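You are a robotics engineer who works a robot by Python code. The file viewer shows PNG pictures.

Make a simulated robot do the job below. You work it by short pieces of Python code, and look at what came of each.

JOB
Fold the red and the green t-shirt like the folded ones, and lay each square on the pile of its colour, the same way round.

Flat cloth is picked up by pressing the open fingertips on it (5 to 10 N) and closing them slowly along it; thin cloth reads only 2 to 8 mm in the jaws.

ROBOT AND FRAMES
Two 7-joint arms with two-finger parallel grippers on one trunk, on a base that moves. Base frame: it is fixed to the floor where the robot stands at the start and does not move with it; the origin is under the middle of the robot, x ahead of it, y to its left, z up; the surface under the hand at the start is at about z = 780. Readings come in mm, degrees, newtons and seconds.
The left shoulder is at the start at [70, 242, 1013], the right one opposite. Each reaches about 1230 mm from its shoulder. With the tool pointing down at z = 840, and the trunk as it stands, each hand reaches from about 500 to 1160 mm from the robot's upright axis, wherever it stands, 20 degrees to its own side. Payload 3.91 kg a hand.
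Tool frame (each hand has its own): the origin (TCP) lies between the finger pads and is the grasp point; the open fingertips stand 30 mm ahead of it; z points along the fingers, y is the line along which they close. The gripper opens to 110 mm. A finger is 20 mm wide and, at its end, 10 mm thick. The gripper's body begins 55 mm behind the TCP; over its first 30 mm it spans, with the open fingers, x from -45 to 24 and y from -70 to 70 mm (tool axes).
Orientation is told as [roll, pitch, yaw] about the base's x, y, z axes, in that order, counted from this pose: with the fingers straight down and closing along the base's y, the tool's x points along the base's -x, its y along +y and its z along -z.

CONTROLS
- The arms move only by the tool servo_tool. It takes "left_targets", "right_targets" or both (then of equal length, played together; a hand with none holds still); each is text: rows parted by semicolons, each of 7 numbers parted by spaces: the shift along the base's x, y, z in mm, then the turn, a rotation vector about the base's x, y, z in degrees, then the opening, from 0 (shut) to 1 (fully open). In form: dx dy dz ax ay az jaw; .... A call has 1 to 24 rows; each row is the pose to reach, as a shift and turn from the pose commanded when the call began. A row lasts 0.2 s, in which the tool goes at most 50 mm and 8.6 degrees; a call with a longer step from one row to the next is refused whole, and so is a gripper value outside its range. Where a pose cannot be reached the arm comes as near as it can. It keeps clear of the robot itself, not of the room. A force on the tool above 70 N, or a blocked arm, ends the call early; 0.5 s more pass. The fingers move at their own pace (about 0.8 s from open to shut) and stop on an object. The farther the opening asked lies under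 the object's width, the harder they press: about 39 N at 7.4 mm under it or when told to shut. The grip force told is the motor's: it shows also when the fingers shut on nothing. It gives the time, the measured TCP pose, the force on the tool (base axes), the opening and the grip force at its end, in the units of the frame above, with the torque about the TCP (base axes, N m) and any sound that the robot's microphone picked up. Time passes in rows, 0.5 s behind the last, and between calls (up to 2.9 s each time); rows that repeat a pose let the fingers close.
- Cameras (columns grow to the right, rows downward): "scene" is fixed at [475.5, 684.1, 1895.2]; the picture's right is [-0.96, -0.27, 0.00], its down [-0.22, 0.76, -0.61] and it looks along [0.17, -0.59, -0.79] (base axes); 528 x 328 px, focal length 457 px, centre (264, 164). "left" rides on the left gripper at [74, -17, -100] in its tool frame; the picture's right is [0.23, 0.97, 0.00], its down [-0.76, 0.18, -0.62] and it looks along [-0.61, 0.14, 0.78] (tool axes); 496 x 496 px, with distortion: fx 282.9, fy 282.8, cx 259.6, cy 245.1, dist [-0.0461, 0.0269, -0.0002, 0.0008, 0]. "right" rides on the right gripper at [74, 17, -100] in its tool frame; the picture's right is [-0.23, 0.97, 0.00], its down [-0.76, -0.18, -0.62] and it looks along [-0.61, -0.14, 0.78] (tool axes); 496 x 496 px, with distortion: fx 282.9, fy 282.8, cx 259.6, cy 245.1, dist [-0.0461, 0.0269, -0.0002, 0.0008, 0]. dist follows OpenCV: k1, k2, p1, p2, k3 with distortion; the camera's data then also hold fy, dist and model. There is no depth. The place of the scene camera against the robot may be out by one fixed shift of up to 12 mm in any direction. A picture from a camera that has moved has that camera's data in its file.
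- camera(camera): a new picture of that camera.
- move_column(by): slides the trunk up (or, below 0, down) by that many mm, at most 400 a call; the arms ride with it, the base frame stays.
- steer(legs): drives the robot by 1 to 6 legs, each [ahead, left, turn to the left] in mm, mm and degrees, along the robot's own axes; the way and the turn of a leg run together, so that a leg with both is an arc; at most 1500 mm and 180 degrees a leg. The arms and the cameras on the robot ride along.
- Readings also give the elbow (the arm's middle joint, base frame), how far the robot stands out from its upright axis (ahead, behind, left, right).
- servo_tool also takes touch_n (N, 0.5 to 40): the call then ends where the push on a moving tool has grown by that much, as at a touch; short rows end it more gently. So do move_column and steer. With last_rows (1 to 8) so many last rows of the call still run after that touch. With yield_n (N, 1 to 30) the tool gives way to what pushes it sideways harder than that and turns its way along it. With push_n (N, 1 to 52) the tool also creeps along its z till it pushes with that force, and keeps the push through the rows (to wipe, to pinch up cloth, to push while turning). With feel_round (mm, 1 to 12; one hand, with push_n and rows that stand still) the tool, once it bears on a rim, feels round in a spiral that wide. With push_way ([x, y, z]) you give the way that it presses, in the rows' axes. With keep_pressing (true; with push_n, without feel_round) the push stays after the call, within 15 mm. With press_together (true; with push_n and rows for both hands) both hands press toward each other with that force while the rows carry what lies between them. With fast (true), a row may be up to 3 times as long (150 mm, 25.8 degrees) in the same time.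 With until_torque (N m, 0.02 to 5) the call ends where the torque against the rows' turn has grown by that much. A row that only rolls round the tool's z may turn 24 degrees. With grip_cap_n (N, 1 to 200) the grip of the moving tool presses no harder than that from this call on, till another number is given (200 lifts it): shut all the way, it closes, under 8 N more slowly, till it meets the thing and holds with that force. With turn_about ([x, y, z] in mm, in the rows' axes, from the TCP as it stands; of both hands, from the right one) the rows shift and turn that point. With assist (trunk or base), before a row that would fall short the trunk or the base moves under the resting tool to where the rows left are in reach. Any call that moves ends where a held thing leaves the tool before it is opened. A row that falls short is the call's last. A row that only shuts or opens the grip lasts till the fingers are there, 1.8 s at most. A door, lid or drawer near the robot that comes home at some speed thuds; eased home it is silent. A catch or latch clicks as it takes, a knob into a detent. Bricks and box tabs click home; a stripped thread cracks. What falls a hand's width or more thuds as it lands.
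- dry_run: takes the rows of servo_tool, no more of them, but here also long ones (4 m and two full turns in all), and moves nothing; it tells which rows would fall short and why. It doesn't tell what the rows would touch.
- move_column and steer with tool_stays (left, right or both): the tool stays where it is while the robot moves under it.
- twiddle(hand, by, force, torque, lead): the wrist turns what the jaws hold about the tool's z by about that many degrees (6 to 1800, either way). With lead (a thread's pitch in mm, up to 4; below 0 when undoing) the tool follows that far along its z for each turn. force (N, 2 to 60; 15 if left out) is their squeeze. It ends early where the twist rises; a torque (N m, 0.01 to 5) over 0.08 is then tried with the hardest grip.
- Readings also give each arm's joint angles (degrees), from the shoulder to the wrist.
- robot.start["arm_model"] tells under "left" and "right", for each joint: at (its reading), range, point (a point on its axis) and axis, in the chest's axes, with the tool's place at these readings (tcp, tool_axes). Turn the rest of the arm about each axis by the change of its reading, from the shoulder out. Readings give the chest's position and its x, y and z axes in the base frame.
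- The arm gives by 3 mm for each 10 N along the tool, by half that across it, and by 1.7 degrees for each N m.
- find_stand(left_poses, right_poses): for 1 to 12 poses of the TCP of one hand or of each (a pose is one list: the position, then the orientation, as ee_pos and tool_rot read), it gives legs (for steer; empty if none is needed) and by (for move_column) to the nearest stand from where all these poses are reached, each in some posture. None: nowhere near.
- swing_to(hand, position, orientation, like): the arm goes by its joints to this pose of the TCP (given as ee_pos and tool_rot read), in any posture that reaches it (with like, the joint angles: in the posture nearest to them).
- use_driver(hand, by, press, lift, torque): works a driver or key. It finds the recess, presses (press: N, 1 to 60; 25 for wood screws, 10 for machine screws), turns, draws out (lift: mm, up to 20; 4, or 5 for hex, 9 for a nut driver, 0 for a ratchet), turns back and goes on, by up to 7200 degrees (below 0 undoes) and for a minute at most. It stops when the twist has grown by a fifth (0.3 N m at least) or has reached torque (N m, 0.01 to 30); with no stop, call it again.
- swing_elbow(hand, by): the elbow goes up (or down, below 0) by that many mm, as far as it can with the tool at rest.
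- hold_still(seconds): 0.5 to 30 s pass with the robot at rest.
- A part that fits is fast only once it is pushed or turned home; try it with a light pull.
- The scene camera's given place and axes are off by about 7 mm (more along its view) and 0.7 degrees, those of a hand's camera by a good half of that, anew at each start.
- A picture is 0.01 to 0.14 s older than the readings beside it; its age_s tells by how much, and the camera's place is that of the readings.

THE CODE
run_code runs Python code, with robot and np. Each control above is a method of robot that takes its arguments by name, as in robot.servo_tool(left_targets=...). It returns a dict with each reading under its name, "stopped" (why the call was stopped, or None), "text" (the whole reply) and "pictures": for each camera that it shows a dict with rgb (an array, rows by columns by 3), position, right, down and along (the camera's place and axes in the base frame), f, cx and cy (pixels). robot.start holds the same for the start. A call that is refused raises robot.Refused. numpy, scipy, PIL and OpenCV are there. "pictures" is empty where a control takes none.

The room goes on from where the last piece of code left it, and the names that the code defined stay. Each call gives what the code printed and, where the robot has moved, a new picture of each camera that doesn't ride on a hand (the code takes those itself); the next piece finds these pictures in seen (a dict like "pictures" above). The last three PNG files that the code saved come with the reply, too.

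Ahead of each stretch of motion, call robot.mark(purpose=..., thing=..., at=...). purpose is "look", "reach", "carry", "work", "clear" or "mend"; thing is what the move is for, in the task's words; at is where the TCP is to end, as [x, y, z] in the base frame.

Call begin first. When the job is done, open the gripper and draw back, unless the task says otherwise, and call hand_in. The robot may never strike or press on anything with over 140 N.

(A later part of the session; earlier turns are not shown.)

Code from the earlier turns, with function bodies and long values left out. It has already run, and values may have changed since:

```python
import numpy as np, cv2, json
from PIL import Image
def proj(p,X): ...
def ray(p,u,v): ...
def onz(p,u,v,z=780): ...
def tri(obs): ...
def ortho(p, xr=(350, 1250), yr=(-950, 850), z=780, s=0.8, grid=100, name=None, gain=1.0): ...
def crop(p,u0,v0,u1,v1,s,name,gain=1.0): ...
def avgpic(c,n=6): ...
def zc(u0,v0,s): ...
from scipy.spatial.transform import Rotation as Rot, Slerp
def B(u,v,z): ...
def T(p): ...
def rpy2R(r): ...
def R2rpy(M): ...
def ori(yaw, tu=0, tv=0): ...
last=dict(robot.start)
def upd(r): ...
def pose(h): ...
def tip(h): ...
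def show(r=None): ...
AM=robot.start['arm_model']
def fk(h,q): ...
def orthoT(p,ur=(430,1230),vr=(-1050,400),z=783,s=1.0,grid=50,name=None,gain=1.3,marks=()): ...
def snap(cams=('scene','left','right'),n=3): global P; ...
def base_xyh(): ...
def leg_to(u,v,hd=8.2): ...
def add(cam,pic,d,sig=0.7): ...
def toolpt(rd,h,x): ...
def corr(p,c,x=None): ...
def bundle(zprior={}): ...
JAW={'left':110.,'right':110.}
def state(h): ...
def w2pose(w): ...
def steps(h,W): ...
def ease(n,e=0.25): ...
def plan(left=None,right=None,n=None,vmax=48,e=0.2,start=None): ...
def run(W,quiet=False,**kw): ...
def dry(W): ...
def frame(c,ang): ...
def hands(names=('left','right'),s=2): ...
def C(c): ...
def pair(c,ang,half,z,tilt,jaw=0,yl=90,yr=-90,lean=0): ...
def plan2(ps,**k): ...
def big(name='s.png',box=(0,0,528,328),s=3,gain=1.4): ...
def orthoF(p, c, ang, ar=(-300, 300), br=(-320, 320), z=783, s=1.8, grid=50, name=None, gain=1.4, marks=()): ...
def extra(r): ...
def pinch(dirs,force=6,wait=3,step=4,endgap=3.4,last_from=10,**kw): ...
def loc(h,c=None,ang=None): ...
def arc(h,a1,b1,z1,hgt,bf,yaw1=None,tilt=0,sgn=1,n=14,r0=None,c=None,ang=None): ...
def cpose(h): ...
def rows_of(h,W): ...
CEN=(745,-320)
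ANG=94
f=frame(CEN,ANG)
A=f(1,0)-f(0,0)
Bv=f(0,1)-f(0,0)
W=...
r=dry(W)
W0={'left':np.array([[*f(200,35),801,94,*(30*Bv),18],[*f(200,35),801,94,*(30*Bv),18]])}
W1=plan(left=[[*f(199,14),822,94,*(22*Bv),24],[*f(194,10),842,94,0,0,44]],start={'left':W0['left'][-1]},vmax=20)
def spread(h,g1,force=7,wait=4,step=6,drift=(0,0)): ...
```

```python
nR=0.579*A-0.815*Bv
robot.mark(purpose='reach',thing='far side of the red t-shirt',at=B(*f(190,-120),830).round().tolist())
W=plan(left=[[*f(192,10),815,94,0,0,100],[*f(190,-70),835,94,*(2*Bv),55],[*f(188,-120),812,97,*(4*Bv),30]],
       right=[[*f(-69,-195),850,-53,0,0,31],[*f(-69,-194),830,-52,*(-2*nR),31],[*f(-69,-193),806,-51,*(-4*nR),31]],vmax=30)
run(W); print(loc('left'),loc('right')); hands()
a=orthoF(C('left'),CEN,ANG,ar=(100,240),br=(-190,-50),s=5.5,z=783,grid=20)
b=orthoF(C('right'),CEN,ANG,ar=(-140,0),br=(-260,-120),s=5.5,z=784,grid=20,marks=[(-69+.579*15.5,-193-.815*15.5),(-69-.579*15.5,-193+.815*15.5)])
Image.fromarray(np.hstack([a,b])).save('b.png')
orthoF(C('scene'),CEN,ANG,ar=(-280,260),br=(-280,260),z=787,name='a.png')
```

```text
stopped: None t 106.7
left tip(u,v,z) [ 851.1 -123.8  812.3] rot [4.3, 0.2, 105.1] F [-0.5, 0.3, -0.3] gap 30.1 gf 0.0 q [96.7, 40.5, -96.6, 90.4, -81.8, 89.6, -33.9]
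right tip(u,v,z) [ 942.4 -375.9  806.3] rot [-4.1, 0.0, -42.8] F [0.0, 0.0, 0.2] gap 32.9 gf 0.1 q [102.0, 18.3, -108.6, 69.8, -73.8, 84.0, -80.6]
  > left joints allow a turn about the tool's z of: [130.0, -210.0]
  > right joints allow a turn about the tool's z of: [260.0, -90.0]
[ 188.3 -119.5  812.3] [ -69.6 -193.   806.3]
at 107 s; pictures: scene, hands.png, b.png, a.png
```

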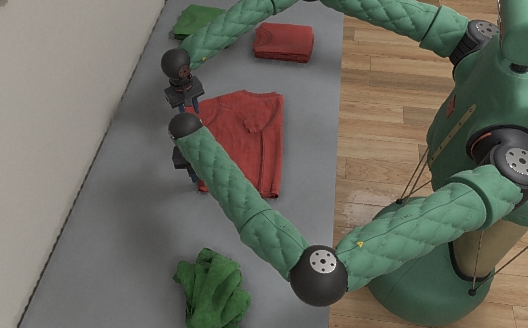

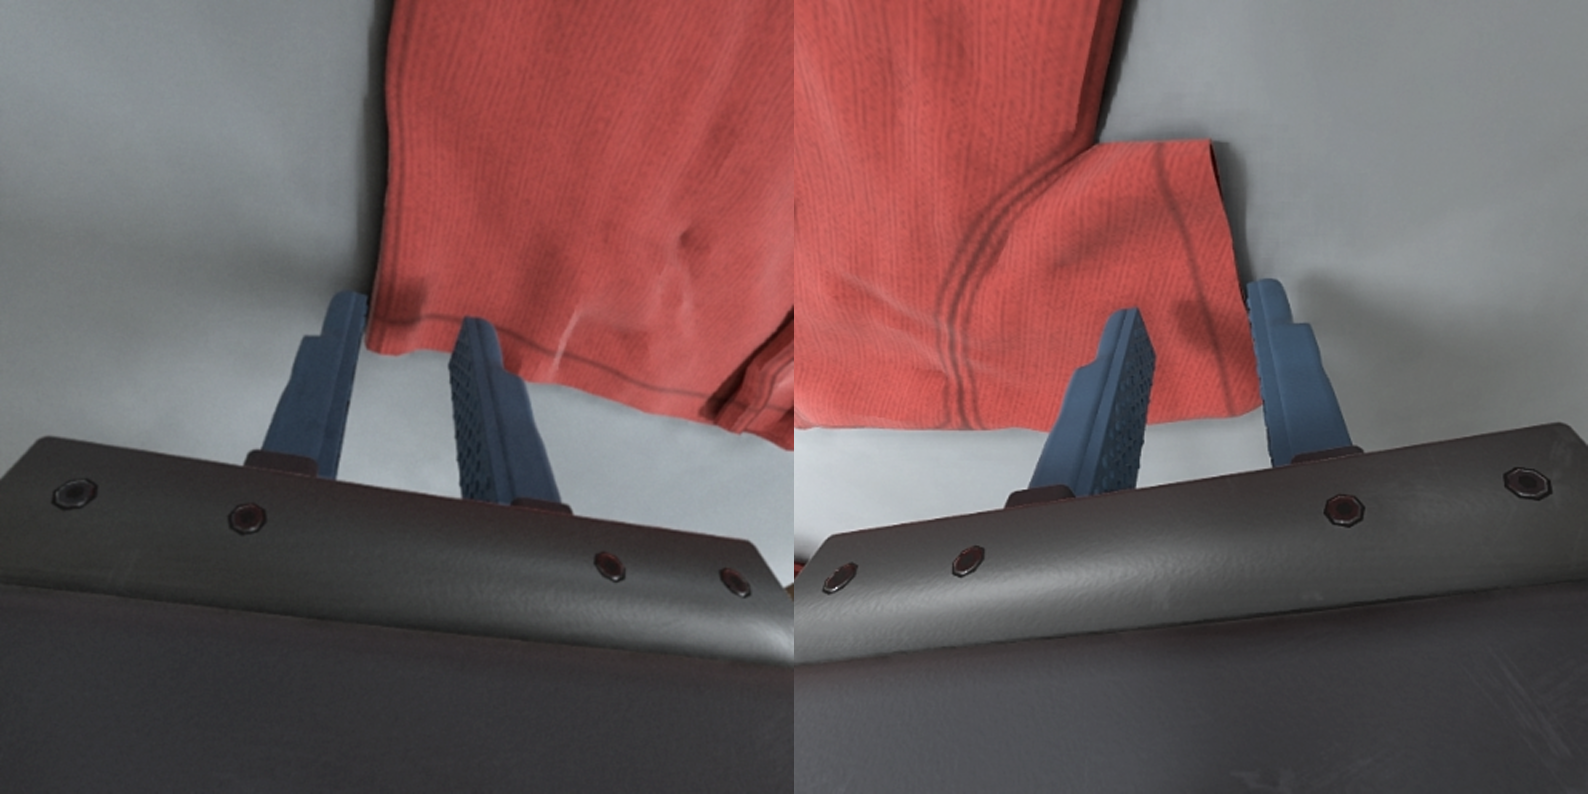

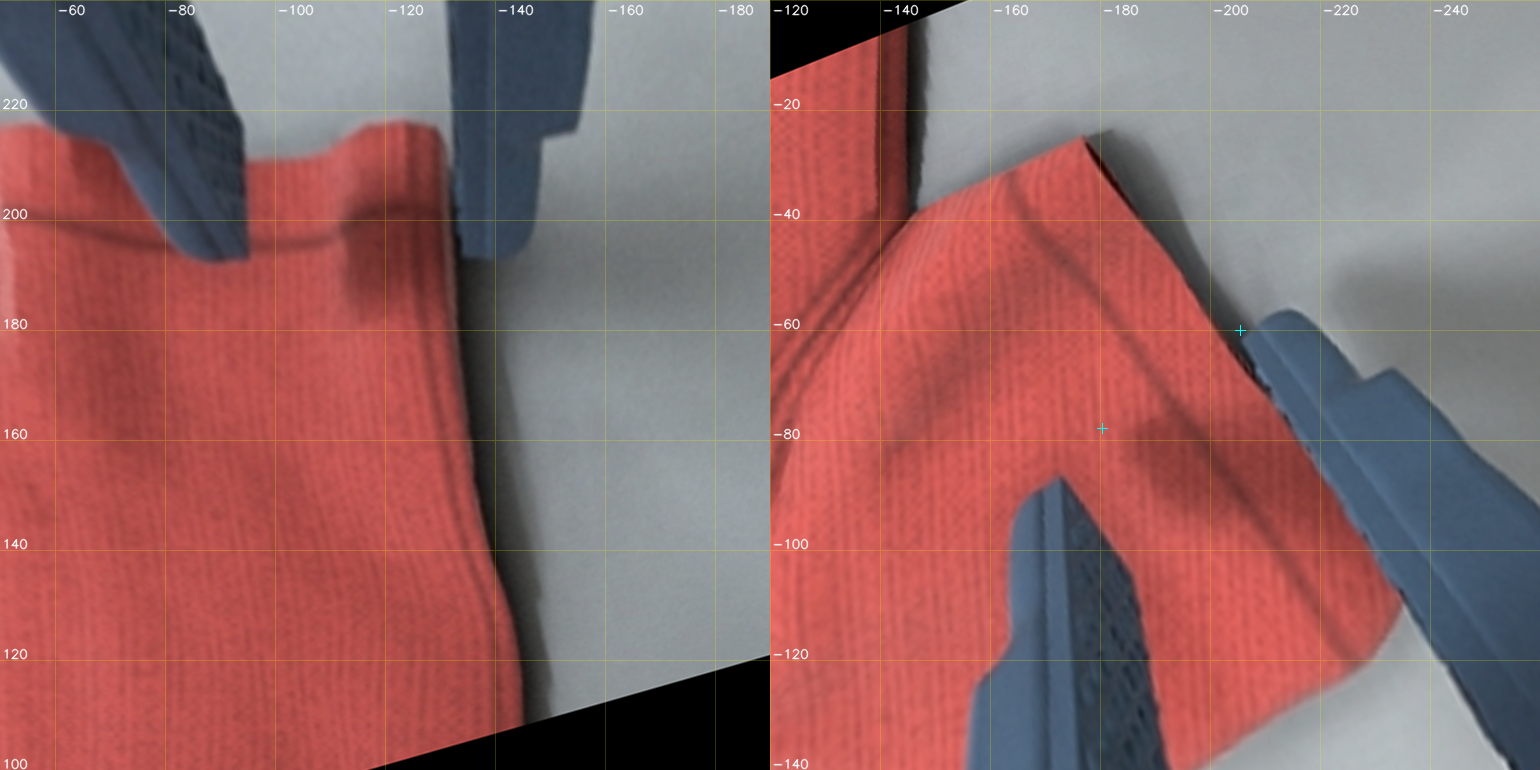

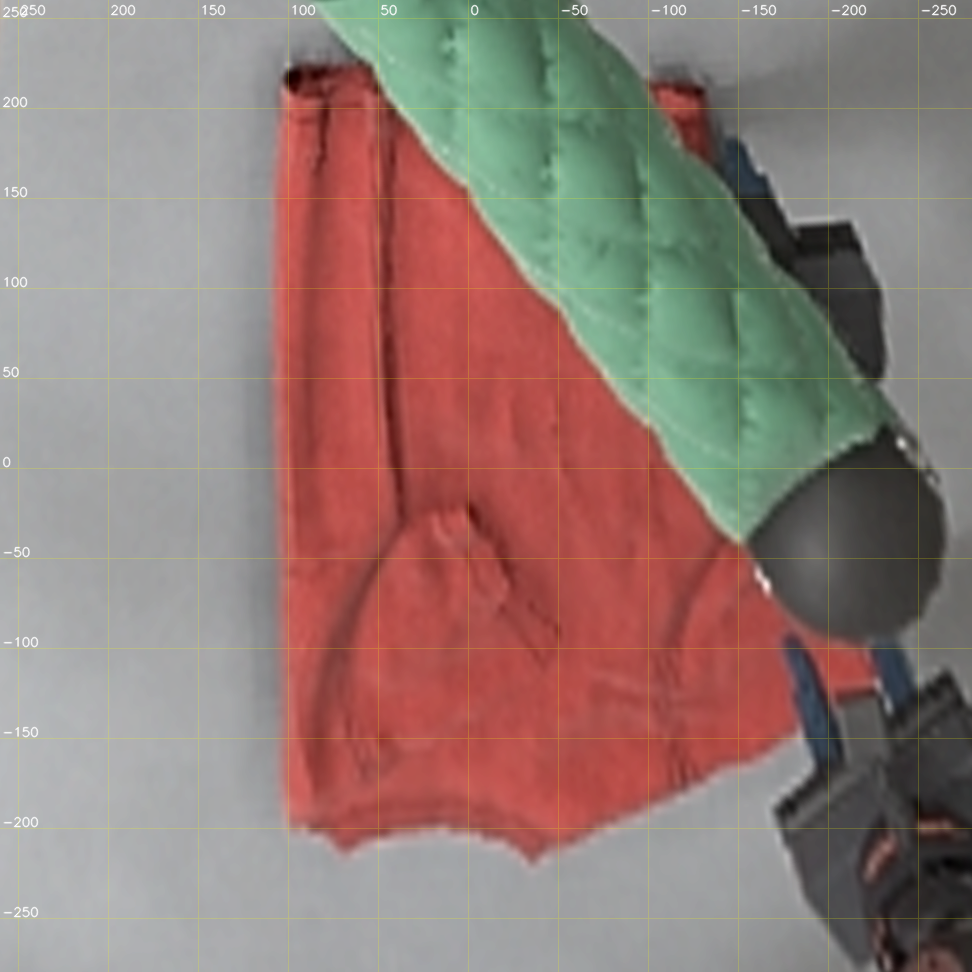

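```python
W=plan(left=[[*f(195,-123),800,96,*(4*Bv),28],[*f(195,-123),785.5,96,*(4*Bv),28]],right=[[*f(-68.5,-194),798,-51,*(-4*nR),31],[*f(-68.5,-194),785.5,-51,*(-4*nR),31]],vmax=14)
run(W); print(loc('left'),loc('right'))
pinch({'left':0.9*Bv,'right':-0.9*nR},force=6,wait=4,step=4); print(loc('left'),loc('right')); hands()
```

```text
stopped: None t 107.9
left tip(u,v,z) [ 854.1 -117.2  785.3] rot [4.4, -0.2, 104.6] F [-0.6, 0.2, -0.3] gap 30.1 gf 0.0 q [95.2, 40.6, -97.4, 89.9, -83.1, 88.4, -35.0]
right tip(u,v,z) [ 943.  -374.5  785.8] rot [-4.1, 0.0, -42.8] F [0.1, 0.1, 0.2] gap 32.9 gf 0.0 q [101.3, 18.0, -109.9, 69.6, -73.7, 82.4, -80.6]
  > left joints allow a turn about the tool's z of: [130.0, -210.0]
  > right joints allow a turn about the tool's z of: [260.0, -90.0]
[ 194.7 -122.9  785.3] [ -68.2 -193.7  785.8]
stopped: None t 110.7
left tip(u,v,z) [ 843.1 -117.2  781.7] rot [4.1, -0.3, 104.7] F [1.6, 1.0, 5.6] gap 2.8 gf 19.0 q [95.0, 41.4, -97.4, 91.8, -83.7, 88.0, -33.9]
right tip(u,v,z) [ 933.5 -382.6  781.9] rot [-3.9, -0.1, -42.7] F [0.5, 1.3, 5.6] gap 2.8 gf 39.1 q [101.3, 19.4, -109.9, 71.9, -74.3, 81.7, -79.9]
[ 195.4 -112.   781.7] [ -75.6 -183.7  781.9]
at 111 s; pictures: scene, hands.png
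```

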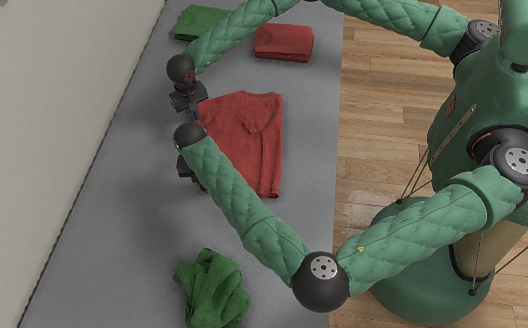

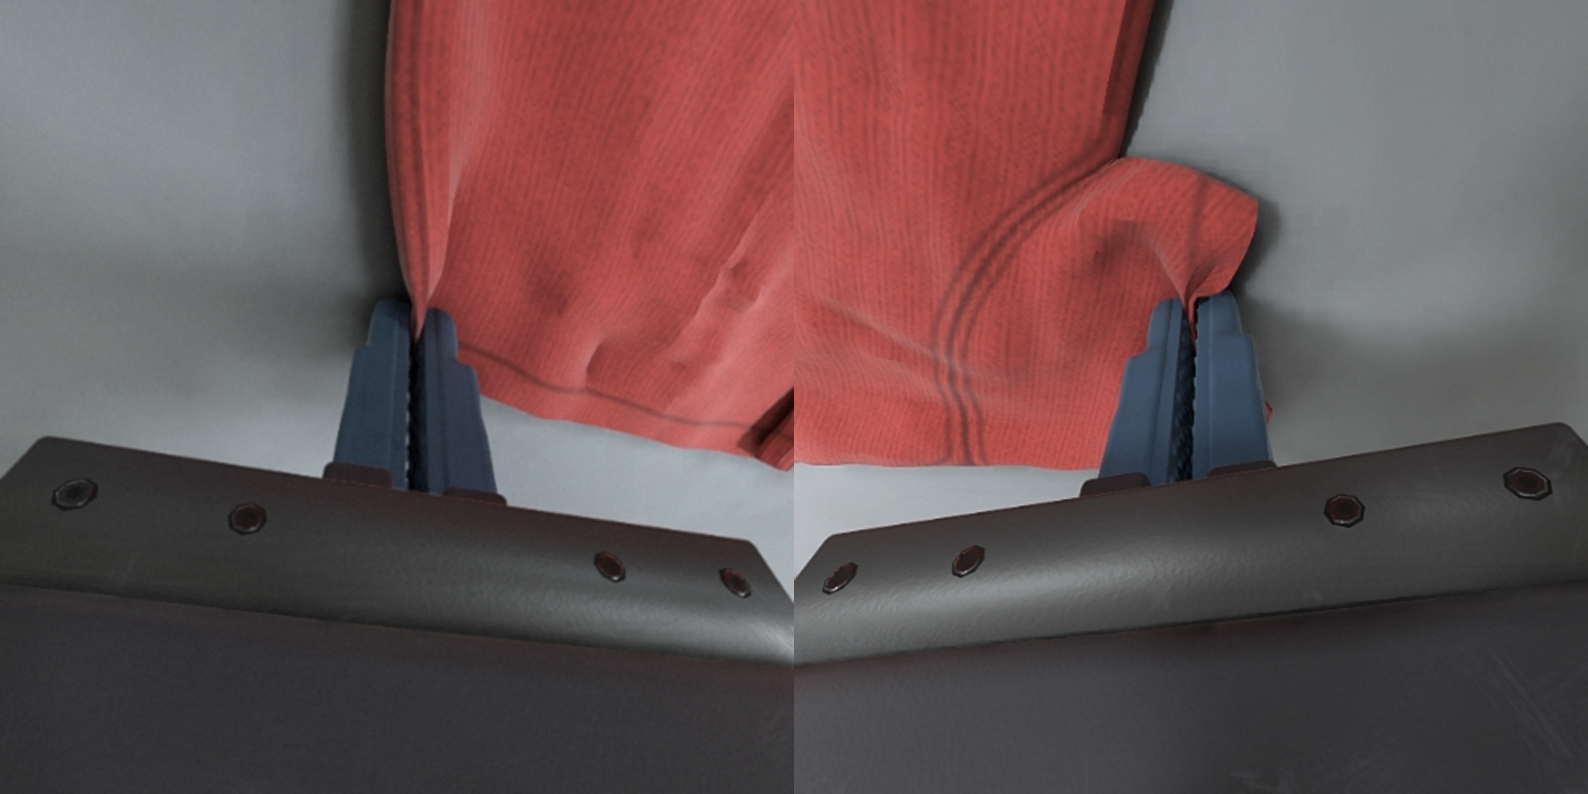

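```python
nM=0.579*A+0.815*Bv
robot.mark(purpose='work',thing='far side of the red t-shirt (fold)',at=B(*f(-76,30),828).round().tolist())
W=plan(left=[[*f(196,-104),795,95,0,0,0],[*f(197,-88),804,94,*(-6*Bv),0],[*f(197,-72),805,94,*(-14*Bv),0],[*f(197,-60),800,94,*(-21*Bv),0],[*f(197,-52),794,94,*(-25*Bv),0]],
       right=[[*f(-76,-152),815,-62,0,0,0],[*f(-76,-95),840,-80,*(-6*Bv),0],[*f(-76,-45),835,-97,*(-14*nM),0],[*f(-76,-6),816,-110,*(-21*nM),0],[*f(-76,20),801,-116,*(-25*nM),0]],vmax=24)
print(len(W['left'])); r=dry(W)
if 'every row' in r['text']:
    run(W); print(loc('left'),loc('right')); hands()
    a=orthoF(C('left'),CEN,ANG,ar=(100,240),br=(-120,20),s=5.5,z=788,grid=20)
    b=orthoF(C('right'),CEN,ANG,ar=(-160,20),br=(-110,70),s=5.5*140/180,z=792,grid=20)
    Image.fromarray(np.hstack([a,b[:a.shape[0]]])).save('b.png')
    orthoF(C('scene'),CEN,ANG,ar=(-280,260),br=(-280,260),z=788,name='a.png')
```

```text
13
every row is in reach
stopped: None t 113.8
left tip(u,v,z) [ 782.9 -121.   793.9] rot [-24.9, 0.0, 102.1] F [0.2, 0.3, -0.2] gap 2.8 gf 18.7 q [96.8, 51.0, -99.6, 116.5, -112.5, 75.8, -17.1]
right tip(u,v,z) [ 730.  -397.7  800.6] rot [24.9, -2.1, -108.3] F [-0.1, 0.0, -0.3] gap 2.8 gf 39.1 q [116.6, 26.6, -121.2, 116.4, -99.9, 74.8, 25.0]
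  > left joints allow a turn about the tool's z of: [160.0, -200.0]
  > right joints allow a turn about the tool's z of: [150.0, -190.0]
[195.9 -51.7 793.9] [-76.5  20.4 800.6]
at 114 s; pictures: scene, hands.png, b.png, a.png
```

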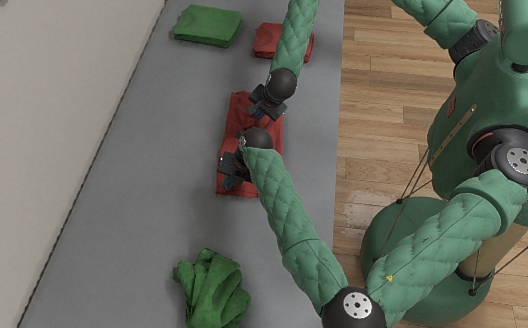

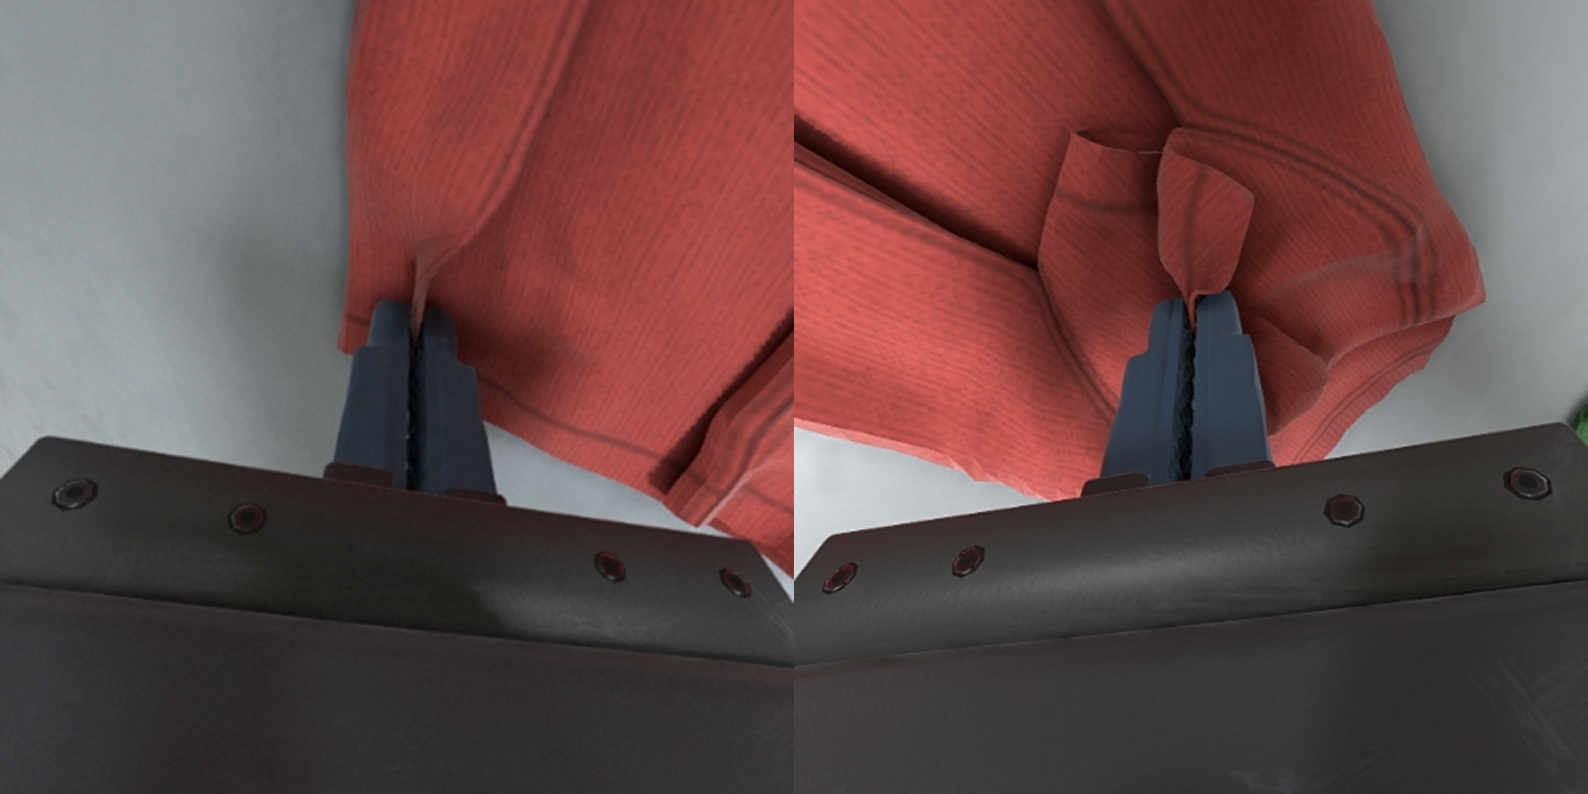

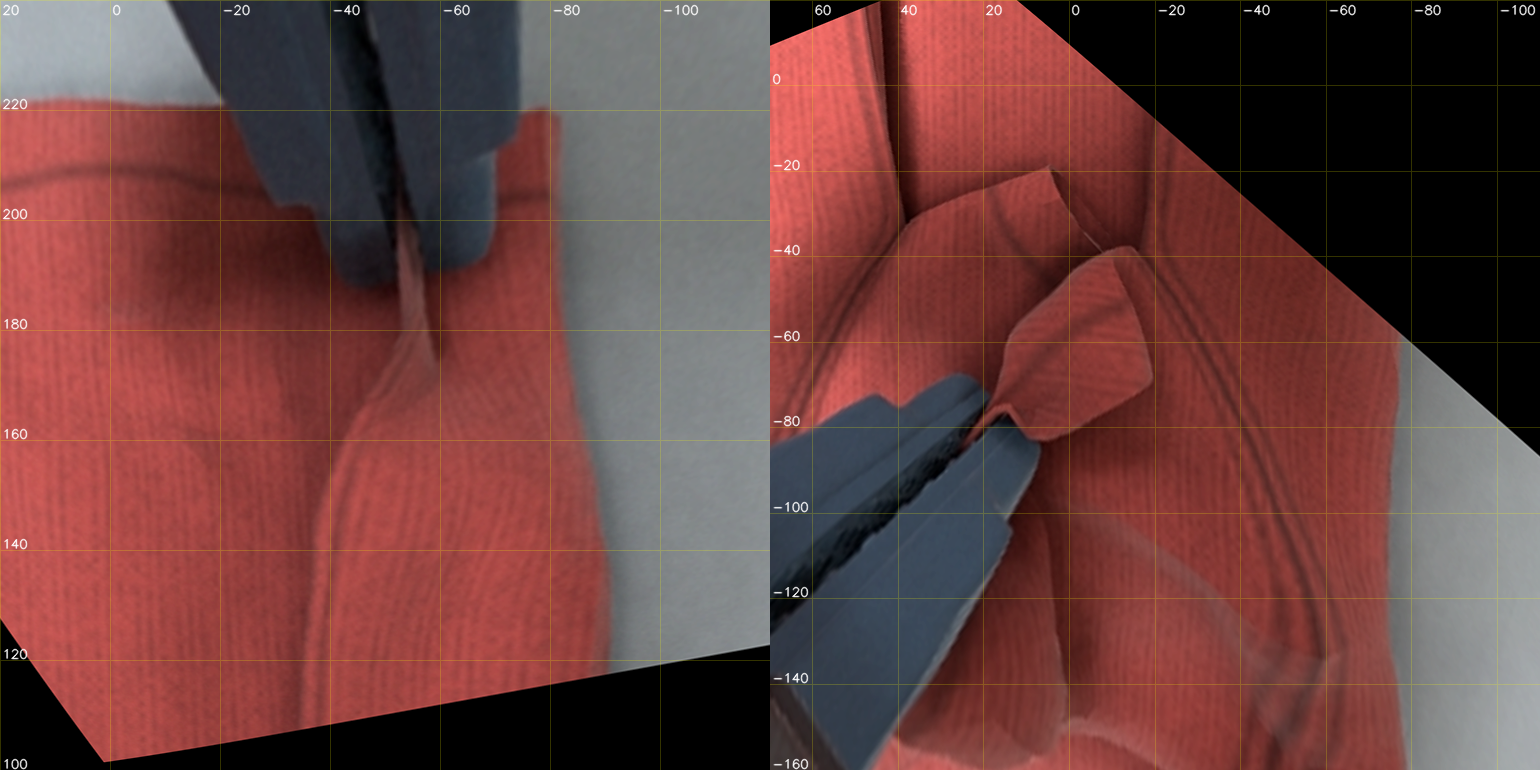

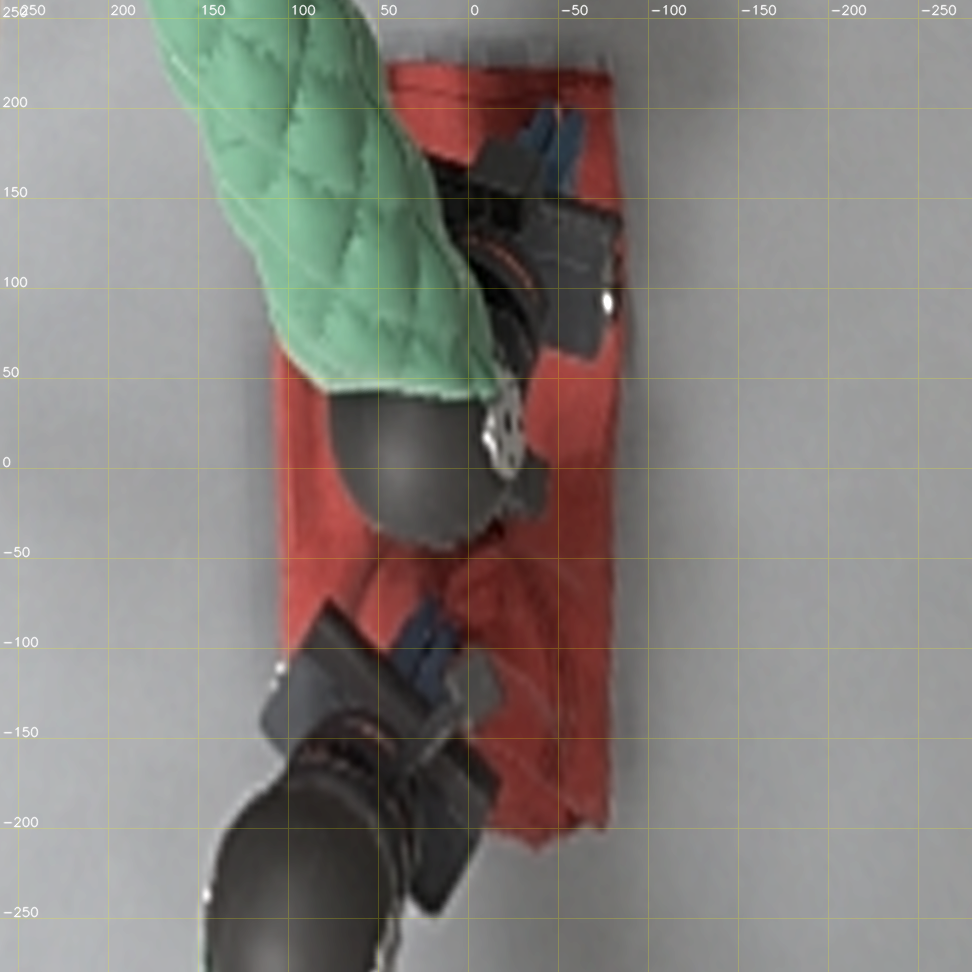

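```python
robot.mark(purpose='clear',thing='far side of the red t-shirt',at=B(*f(215,60),900).round().tolist())
c0=np.array([-76.5,20.4]); m=np.array([0.579,0.815])
W0={'left':np.array([[*f(196,-46),794,94,*(-25*Bv),0],[*f(196,-42),794,94,*(-25*Bv),0],[*f(196,-41),798,94,*(-25*Bv),16],[*f(196,-41),799,94,*(-25*Bv),16]]),
    'right':np.array([[*f(*c0),802,-116,*(-19*nM),0],[*f(*c0),804,-116,*(-12*nM),20],[*f(*c0),806,-116,*(-5*nM),56],[*f(*c0),801,-116,0,0,56]])}
W1=plan(left=[[*f(196,-28),812,92,*(-20*Bv),22],[*f(200,-10),830,80,*(-14*Bv),30],[*f(205,15),850,65,*(-10*Bv),36],[*f(215,50),872,45,*(-8*Bv),36],[*f(228,80),880,25,*(-8*Bv),36]],
        right=[[*f(*(c0+20*m)),798,-116,0,0,56],[*f(*(c0+40*m)),797,-116,0,0,56],[*f(*(c0+58*m)),798,-116,0,0,56],[*f(*(c0+70*m)),830,-120,0,0,50],[*f(-30,20),900,-145,0,0,36]],
        start={h:W0[h][-1] for h in W0},vmax=24,e=0.1)
W={h:np.vstack([W0[h],W1[h]]) for h in W0}; print(len(W['left']),[steps(h,W[h]) for h in W]); r=dry(W)
if 'every row' in r['text']:
    run(W); print(loc('left'),loc('right')); hands()
    a=orthoF(C('left'),CEN,ANG,ar=(-240,260),br=(-140,160),s=2.2,z=788,grid=50)
    b=orthoF(C('right'),CEN,ANG,ar=(-240,260),br=(-140,160),s=2.2,z=790,grid=50)
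    c=orthoF(C('scene'),CEN,ANG,ar=(-240,260),br=(-140,160),s=2.2,z=788,grid=50)
    Image.fromarray(np.hstack([a,b,c])).save('a.png')
```

```text
19 [(np.float64(14.435566196709221), np.float64(6.691421942923109)), (np.float64(22.855916881608927), np.float64(6.998130750422061))]
every row is in reach
stopped: None t 118.4
left tip(u,v,z) [649.7 -97.4 880.1] rot [-3.0, -7.6, 33.1] F [-0.3, 0.3, -0.6] gap 36.6 gf 0.1 q [104.4, 57.6, -95.5, 125.2, -88.0, 88.2, -88.2]
right tip(u,v,z) [ 727.2 -351.2  901. ] rot [0.0, -0.4, -137.1] F [-0.2, 0.1, 0.1] gap 34.7 gf 0.1 q [118.0, 27.7, -112.4, 104.8, -68.0, 76.4, 35.1]
  > left joints allow a turn about the tool's z of: [80.0, -260.0]
  > right joints allow a turn about the tool's z of: [160.0, -210.0]
[228.7  79.5 880.1] [-29.8  19.9 901. ]
at 118 s; pictures: scene, hands.png, a.png
```

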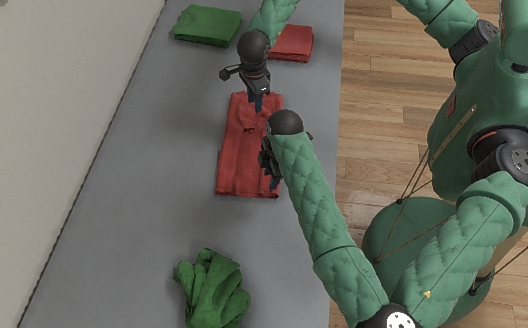

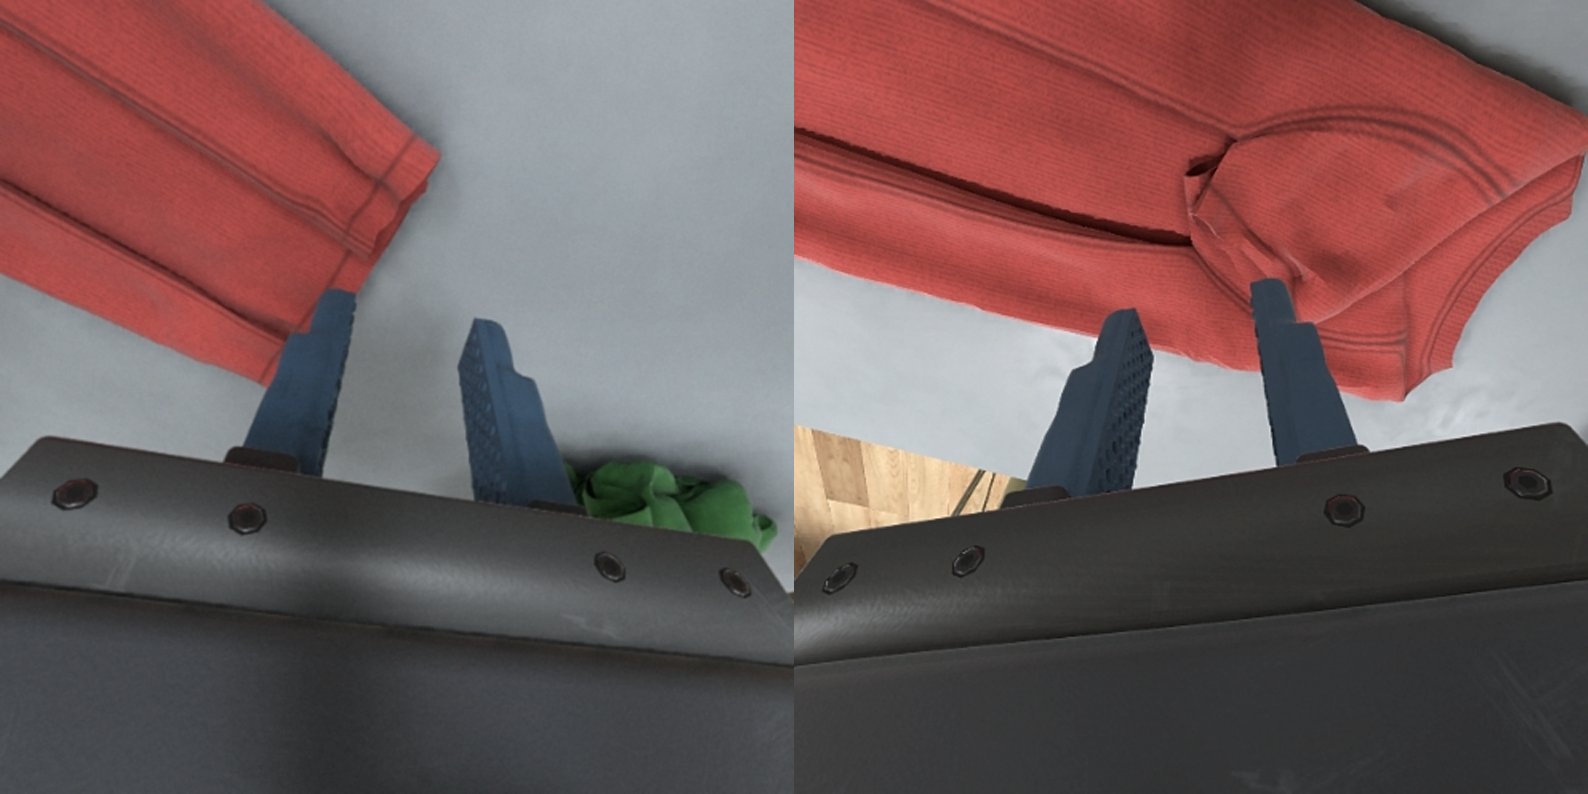

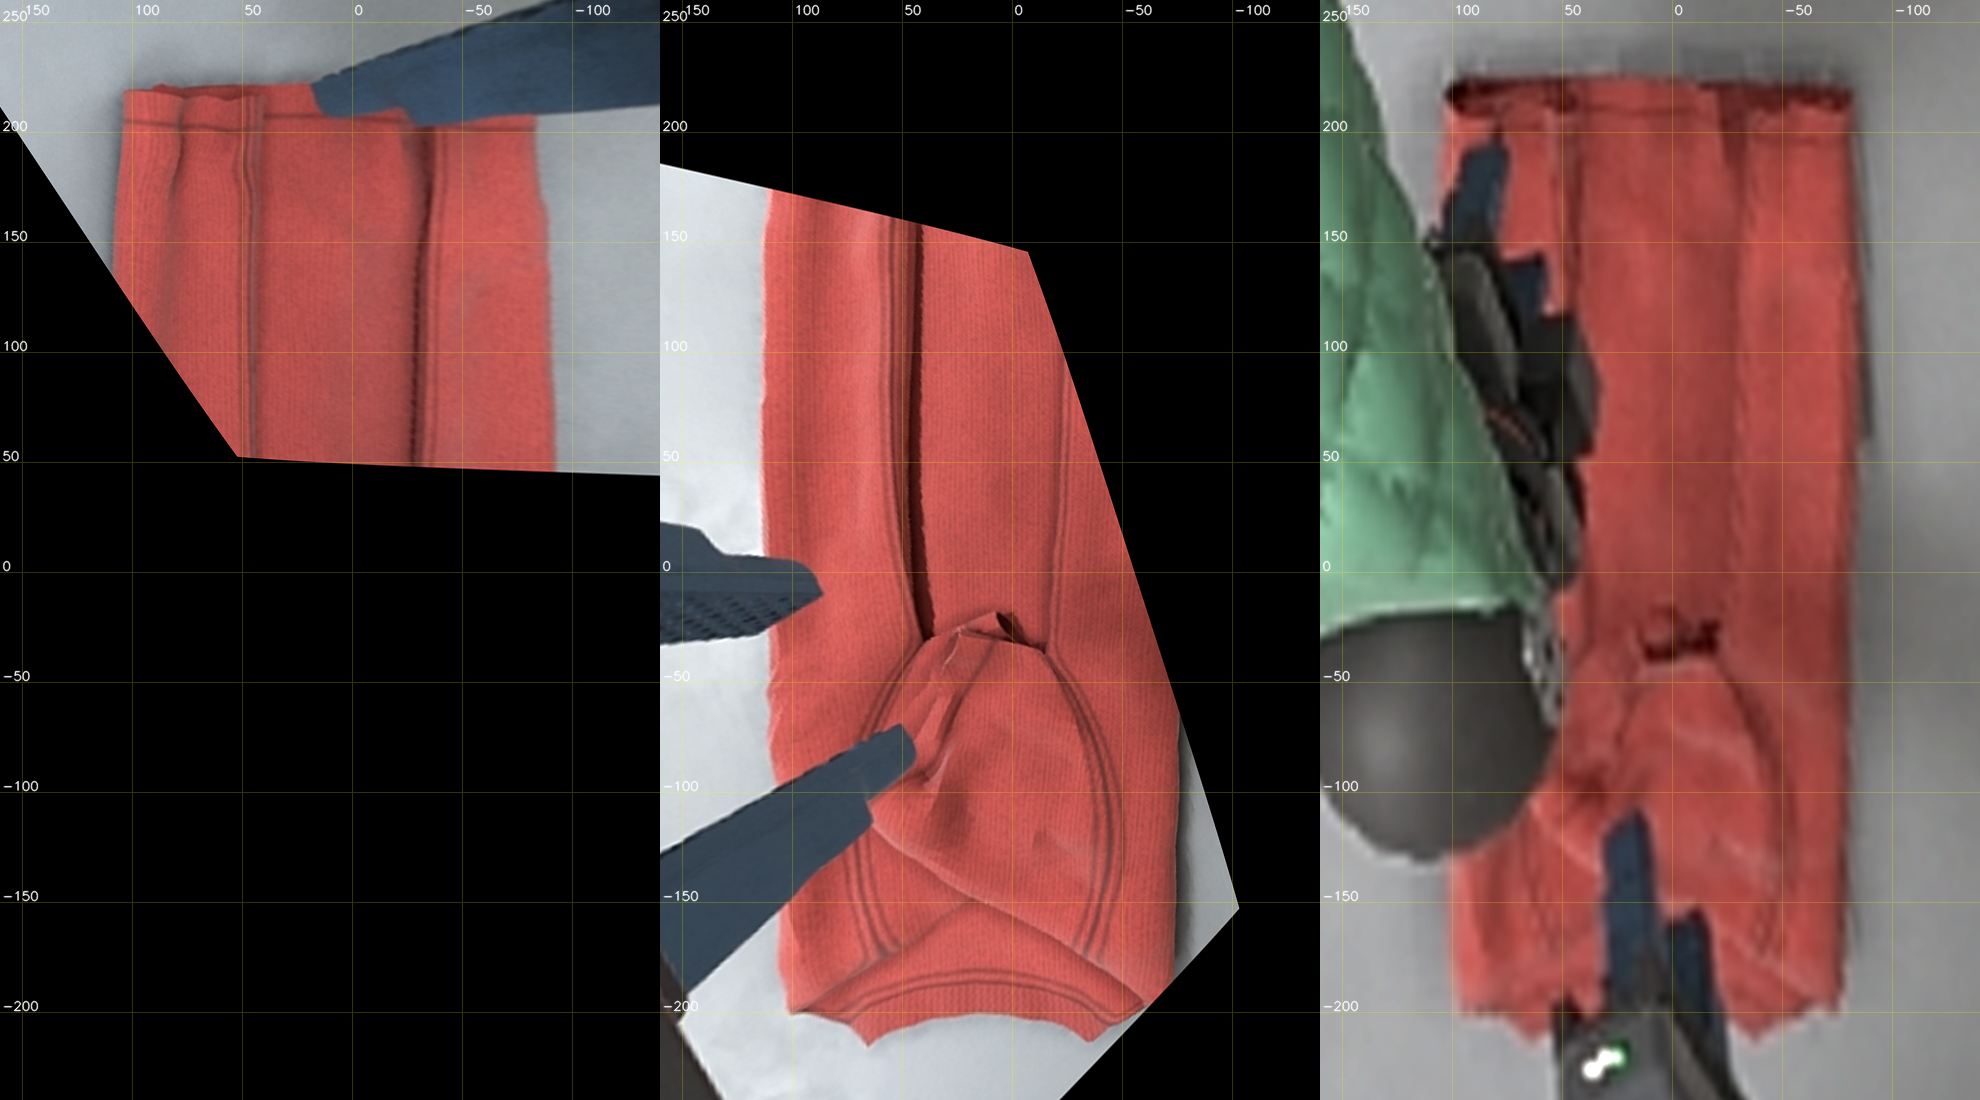

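```python
def hem_pair(a,z,tilt,jaw,lean=(8,4),bl=78,br=-58):
    return [*f(a,bl),z,4,*(tilt*A-lean[0]*Bv),jaw],[*f(a,br),z,-176,*(tilt*A+lean[1]*Bv),jaw]
for lean in[(0,0),(6,4),(10,6)]:
    ps=[hem_pair(209,840,-6,32,lean),hem_pair(209,783,-6,32,lean),hem_pair(100,870,0,0,lean),hem_pair(-50,870,15,0,lean),hem_pair(-165,805,28,0,lean)]
    print(lean); dry({'left':[p[0] for p in ps],'right':[p[1] for p in ps]})
```

```text
(0, 0)
every row is in reach
(6, 4)
every row is in reach
(10, 6)
every row is in reach
at 118 s; pictures: scene
```

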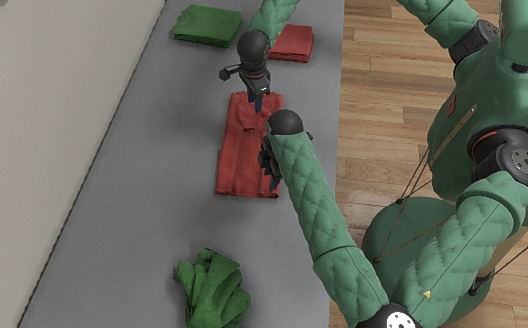

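```python
def chest(): return np.array(last['chest position'],float),np.array(last['chest axes'],float).T
def ik(h,q0,p,M):
    c,Rc=chest(); pt=Rc.T@(p-c); Mt=Rc.T@M; q=np.array(q0,float); lo,hi=np.array(AM[h]['range']).T
    def err(q):
        a,b,_=fk(h,q); return np.r_[(pt-a),300*Rot.from_matrix(Mt@b.T).as_rotvec()]
    for _ in range(12):
        e=err(q)
        if np.linalg.norm(e)<0.3: break
        J=np.stack([(e-err(q+0.1*np.eye(7)[i]))/0.1 for i in range(7)],1)
        q=np.clip(q+np.clip(J.T@np.linalg.solve(J@J.T+0.05*np.eye(6),e),-15,15),lo,hi)
    return q,np.linalg.norm(err(q))
def spheres(h,q,p,M):
    c,Rc=chest(); _,_,pts=fk(h,q); pts=pts@Rc.T+c; S=[]
    for t in np.linspace(0,1,14): S.append([*(pts[3]+(pts[5]-pts[3])*t),58-14*t])
    for t in np.linspace(0,1,8): S.append([*(pts[1]+(pts[3]-pts[1])*t),65])
    for z in(-150,-120): S.append([*(p+M@[0,0,z]),42])
    for y in(-50,-25,0,25,50):
        for x in(-25,5):
            for z in(-75,-95): S.append([*(p+M@[x,y,z]),22])
    S.append([*(p+M@[-38,0,-100]),26]); S.append([*(p+M@[78,-17 if h=='left' else 17,-105]),24])
    for z in(-40,-15,15): S.append([*(p+M@[0,0,z]),16])
    return np.array(S)
def clear(W,every=1):
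    q={h:np.array(last[h+'_joint angles'],float) for h in('left','right')}; N=len(next(iter(W.values()))); out=[]
    for i in range(0,N,every):
        S={};es=[]
        for h in q:
            p,M=w2pose(W[h][i]) if h in W else pose(h)
            q[h],e=ik(h,q[h],p,M); S[h]=spheres(h,q[h],p,M); es.append(e)
        d=np.linalg.norm(S['left'][:,None,:3]-S['right'][None,:,:3],axis=2)-S['left'][:,None,3]-S['right'][None,:,3]
        k=np.unravel_index(d.argmin(),d.shape); out.append((int(d.min()),int(k[0]),int(k[1]))+(('ik',int(max(es))) if max(es)>3 else ()))
    return out
for lean in[(0,0),(6,4),(10,6)]:
    ps=[hem_pair(209,840,-6,32,lean),hem_pair(209,783,-6,32,lean),hem_pair(100,870,0,0,lean),hem_pair(-50,870,15,0,lean),hem_pair(-165,805,28,0,lean)]
    print(lean,clear({'left':[p[0] for p in ps],'right':[p[1] for p in ps]}))
ps=[hem_pair(209,840,0,32,(0,0),30,-10)]; dry({'left':[p[0] for p in ps],'right':[p[1] for p in ps]})
```

```text
(0, 0) [(7, 44, 44), (7, 44, 44), (7, 44, 44), (7, 44, 44), (1, 13, 10)]
(6, 4) [(30, 44, 44), (30, 44, 44), (30, 44, 44), (30, 44, 44), (23, 13, 10)]
(10, 6) [(44, 44, 44), (44, 44, 44), (44, 44, 44), (44, 44, 44), (35, 13, 9)]
left hand would fall short: row 1 (row 1: the arm would meet the other arm; short by 8.0 mm and 3.0 degrees; another posture of the arm reaches the last pose; with assist the robot looks for a place from which the rows are in reach)
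right hand would fall short: row 1 (row 1: the arm would meet the other arm; short by 65.0 mm and 8.0 degrees; another posture of the arm reaches the last pose; with assist the robot looks for a place from which the rows are in reach)
at 118 s; pictures: scene
```

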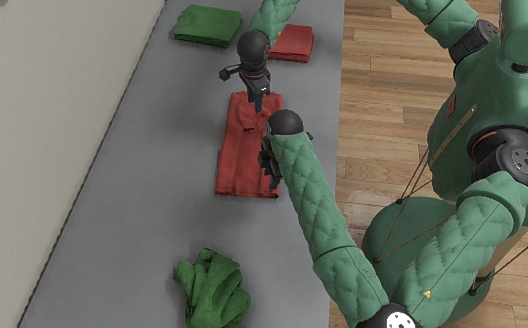

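```python
ps=[([*f(222,84),860,12,*(-6*Bv),34],[*f(90,-55),875,-165,*(3*Bv),34]),hem_pair(206,835,-5,33,(4,3)),hem_pair(209,808,-6,33,(3,3))]
W=plan2(ps,vmax=36); print(len(W['left']),clear(W)); r=dry(W)
if 'every row' in r['text']:
    robot.mark(purpose='reach',thing='hem of the red t-shirt',at=B(*f(209,78),812).round().tolist())
    run(W); print(loc('left'),loc('right')); hands()
    a=orthoF(C('left'),CEN,ANG,ar=(140,260),br=(10,130),s=6,z=785,grid=20)
    b=orthoF(C('right'),CEN,ANG,ar=(140,260),br=(-110,10),s=6,z=785,grid=20)
    Image.fromarray(np.hstack([a,b])).save('a.png')
```

```text
12 [(120, 27, 26), (109, 24, 26), (93, 25, 24), (76, 24, 24), (64, 24, 24), (55, 24, 24), (51, 24, 24), (43, 44, 25), (29, 44, 44), (24, 44, 44), (22, 44, 44), (21, 44, 44)]
every row is in reach
stopped: None t 121.3
left tip(u,v,z) [ 651.7 -117.3  808.8] rot [-6.0, -3.2, 12.5] F [-0.3, 0.2, -0.2] gap 33.8 gf 0.0 q [97.7, 57.1, -96.4, 123.7, -88.1, 81.0, -109.7]
right tip(u,v,z) [ 787.7 -107.3  807.7] rot [6.1, -2.7, -167.4] F [0.3, 0.0, -0.2] gap 34.7 gf 0.0 q [109.8, -2.2, -115.6, 75.8, -63.5, 77.4, 64.8]
  > left joints allow a turn about the tool's z of: [60.0, -280.0]
  > right joints allow a turn about the tool's z of: [120.0, -240.0]
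[208.8  78.9 808.8] [209.2 -57.4 807.7]
at 121 s; pictures: scene, hands.png, a.png
```

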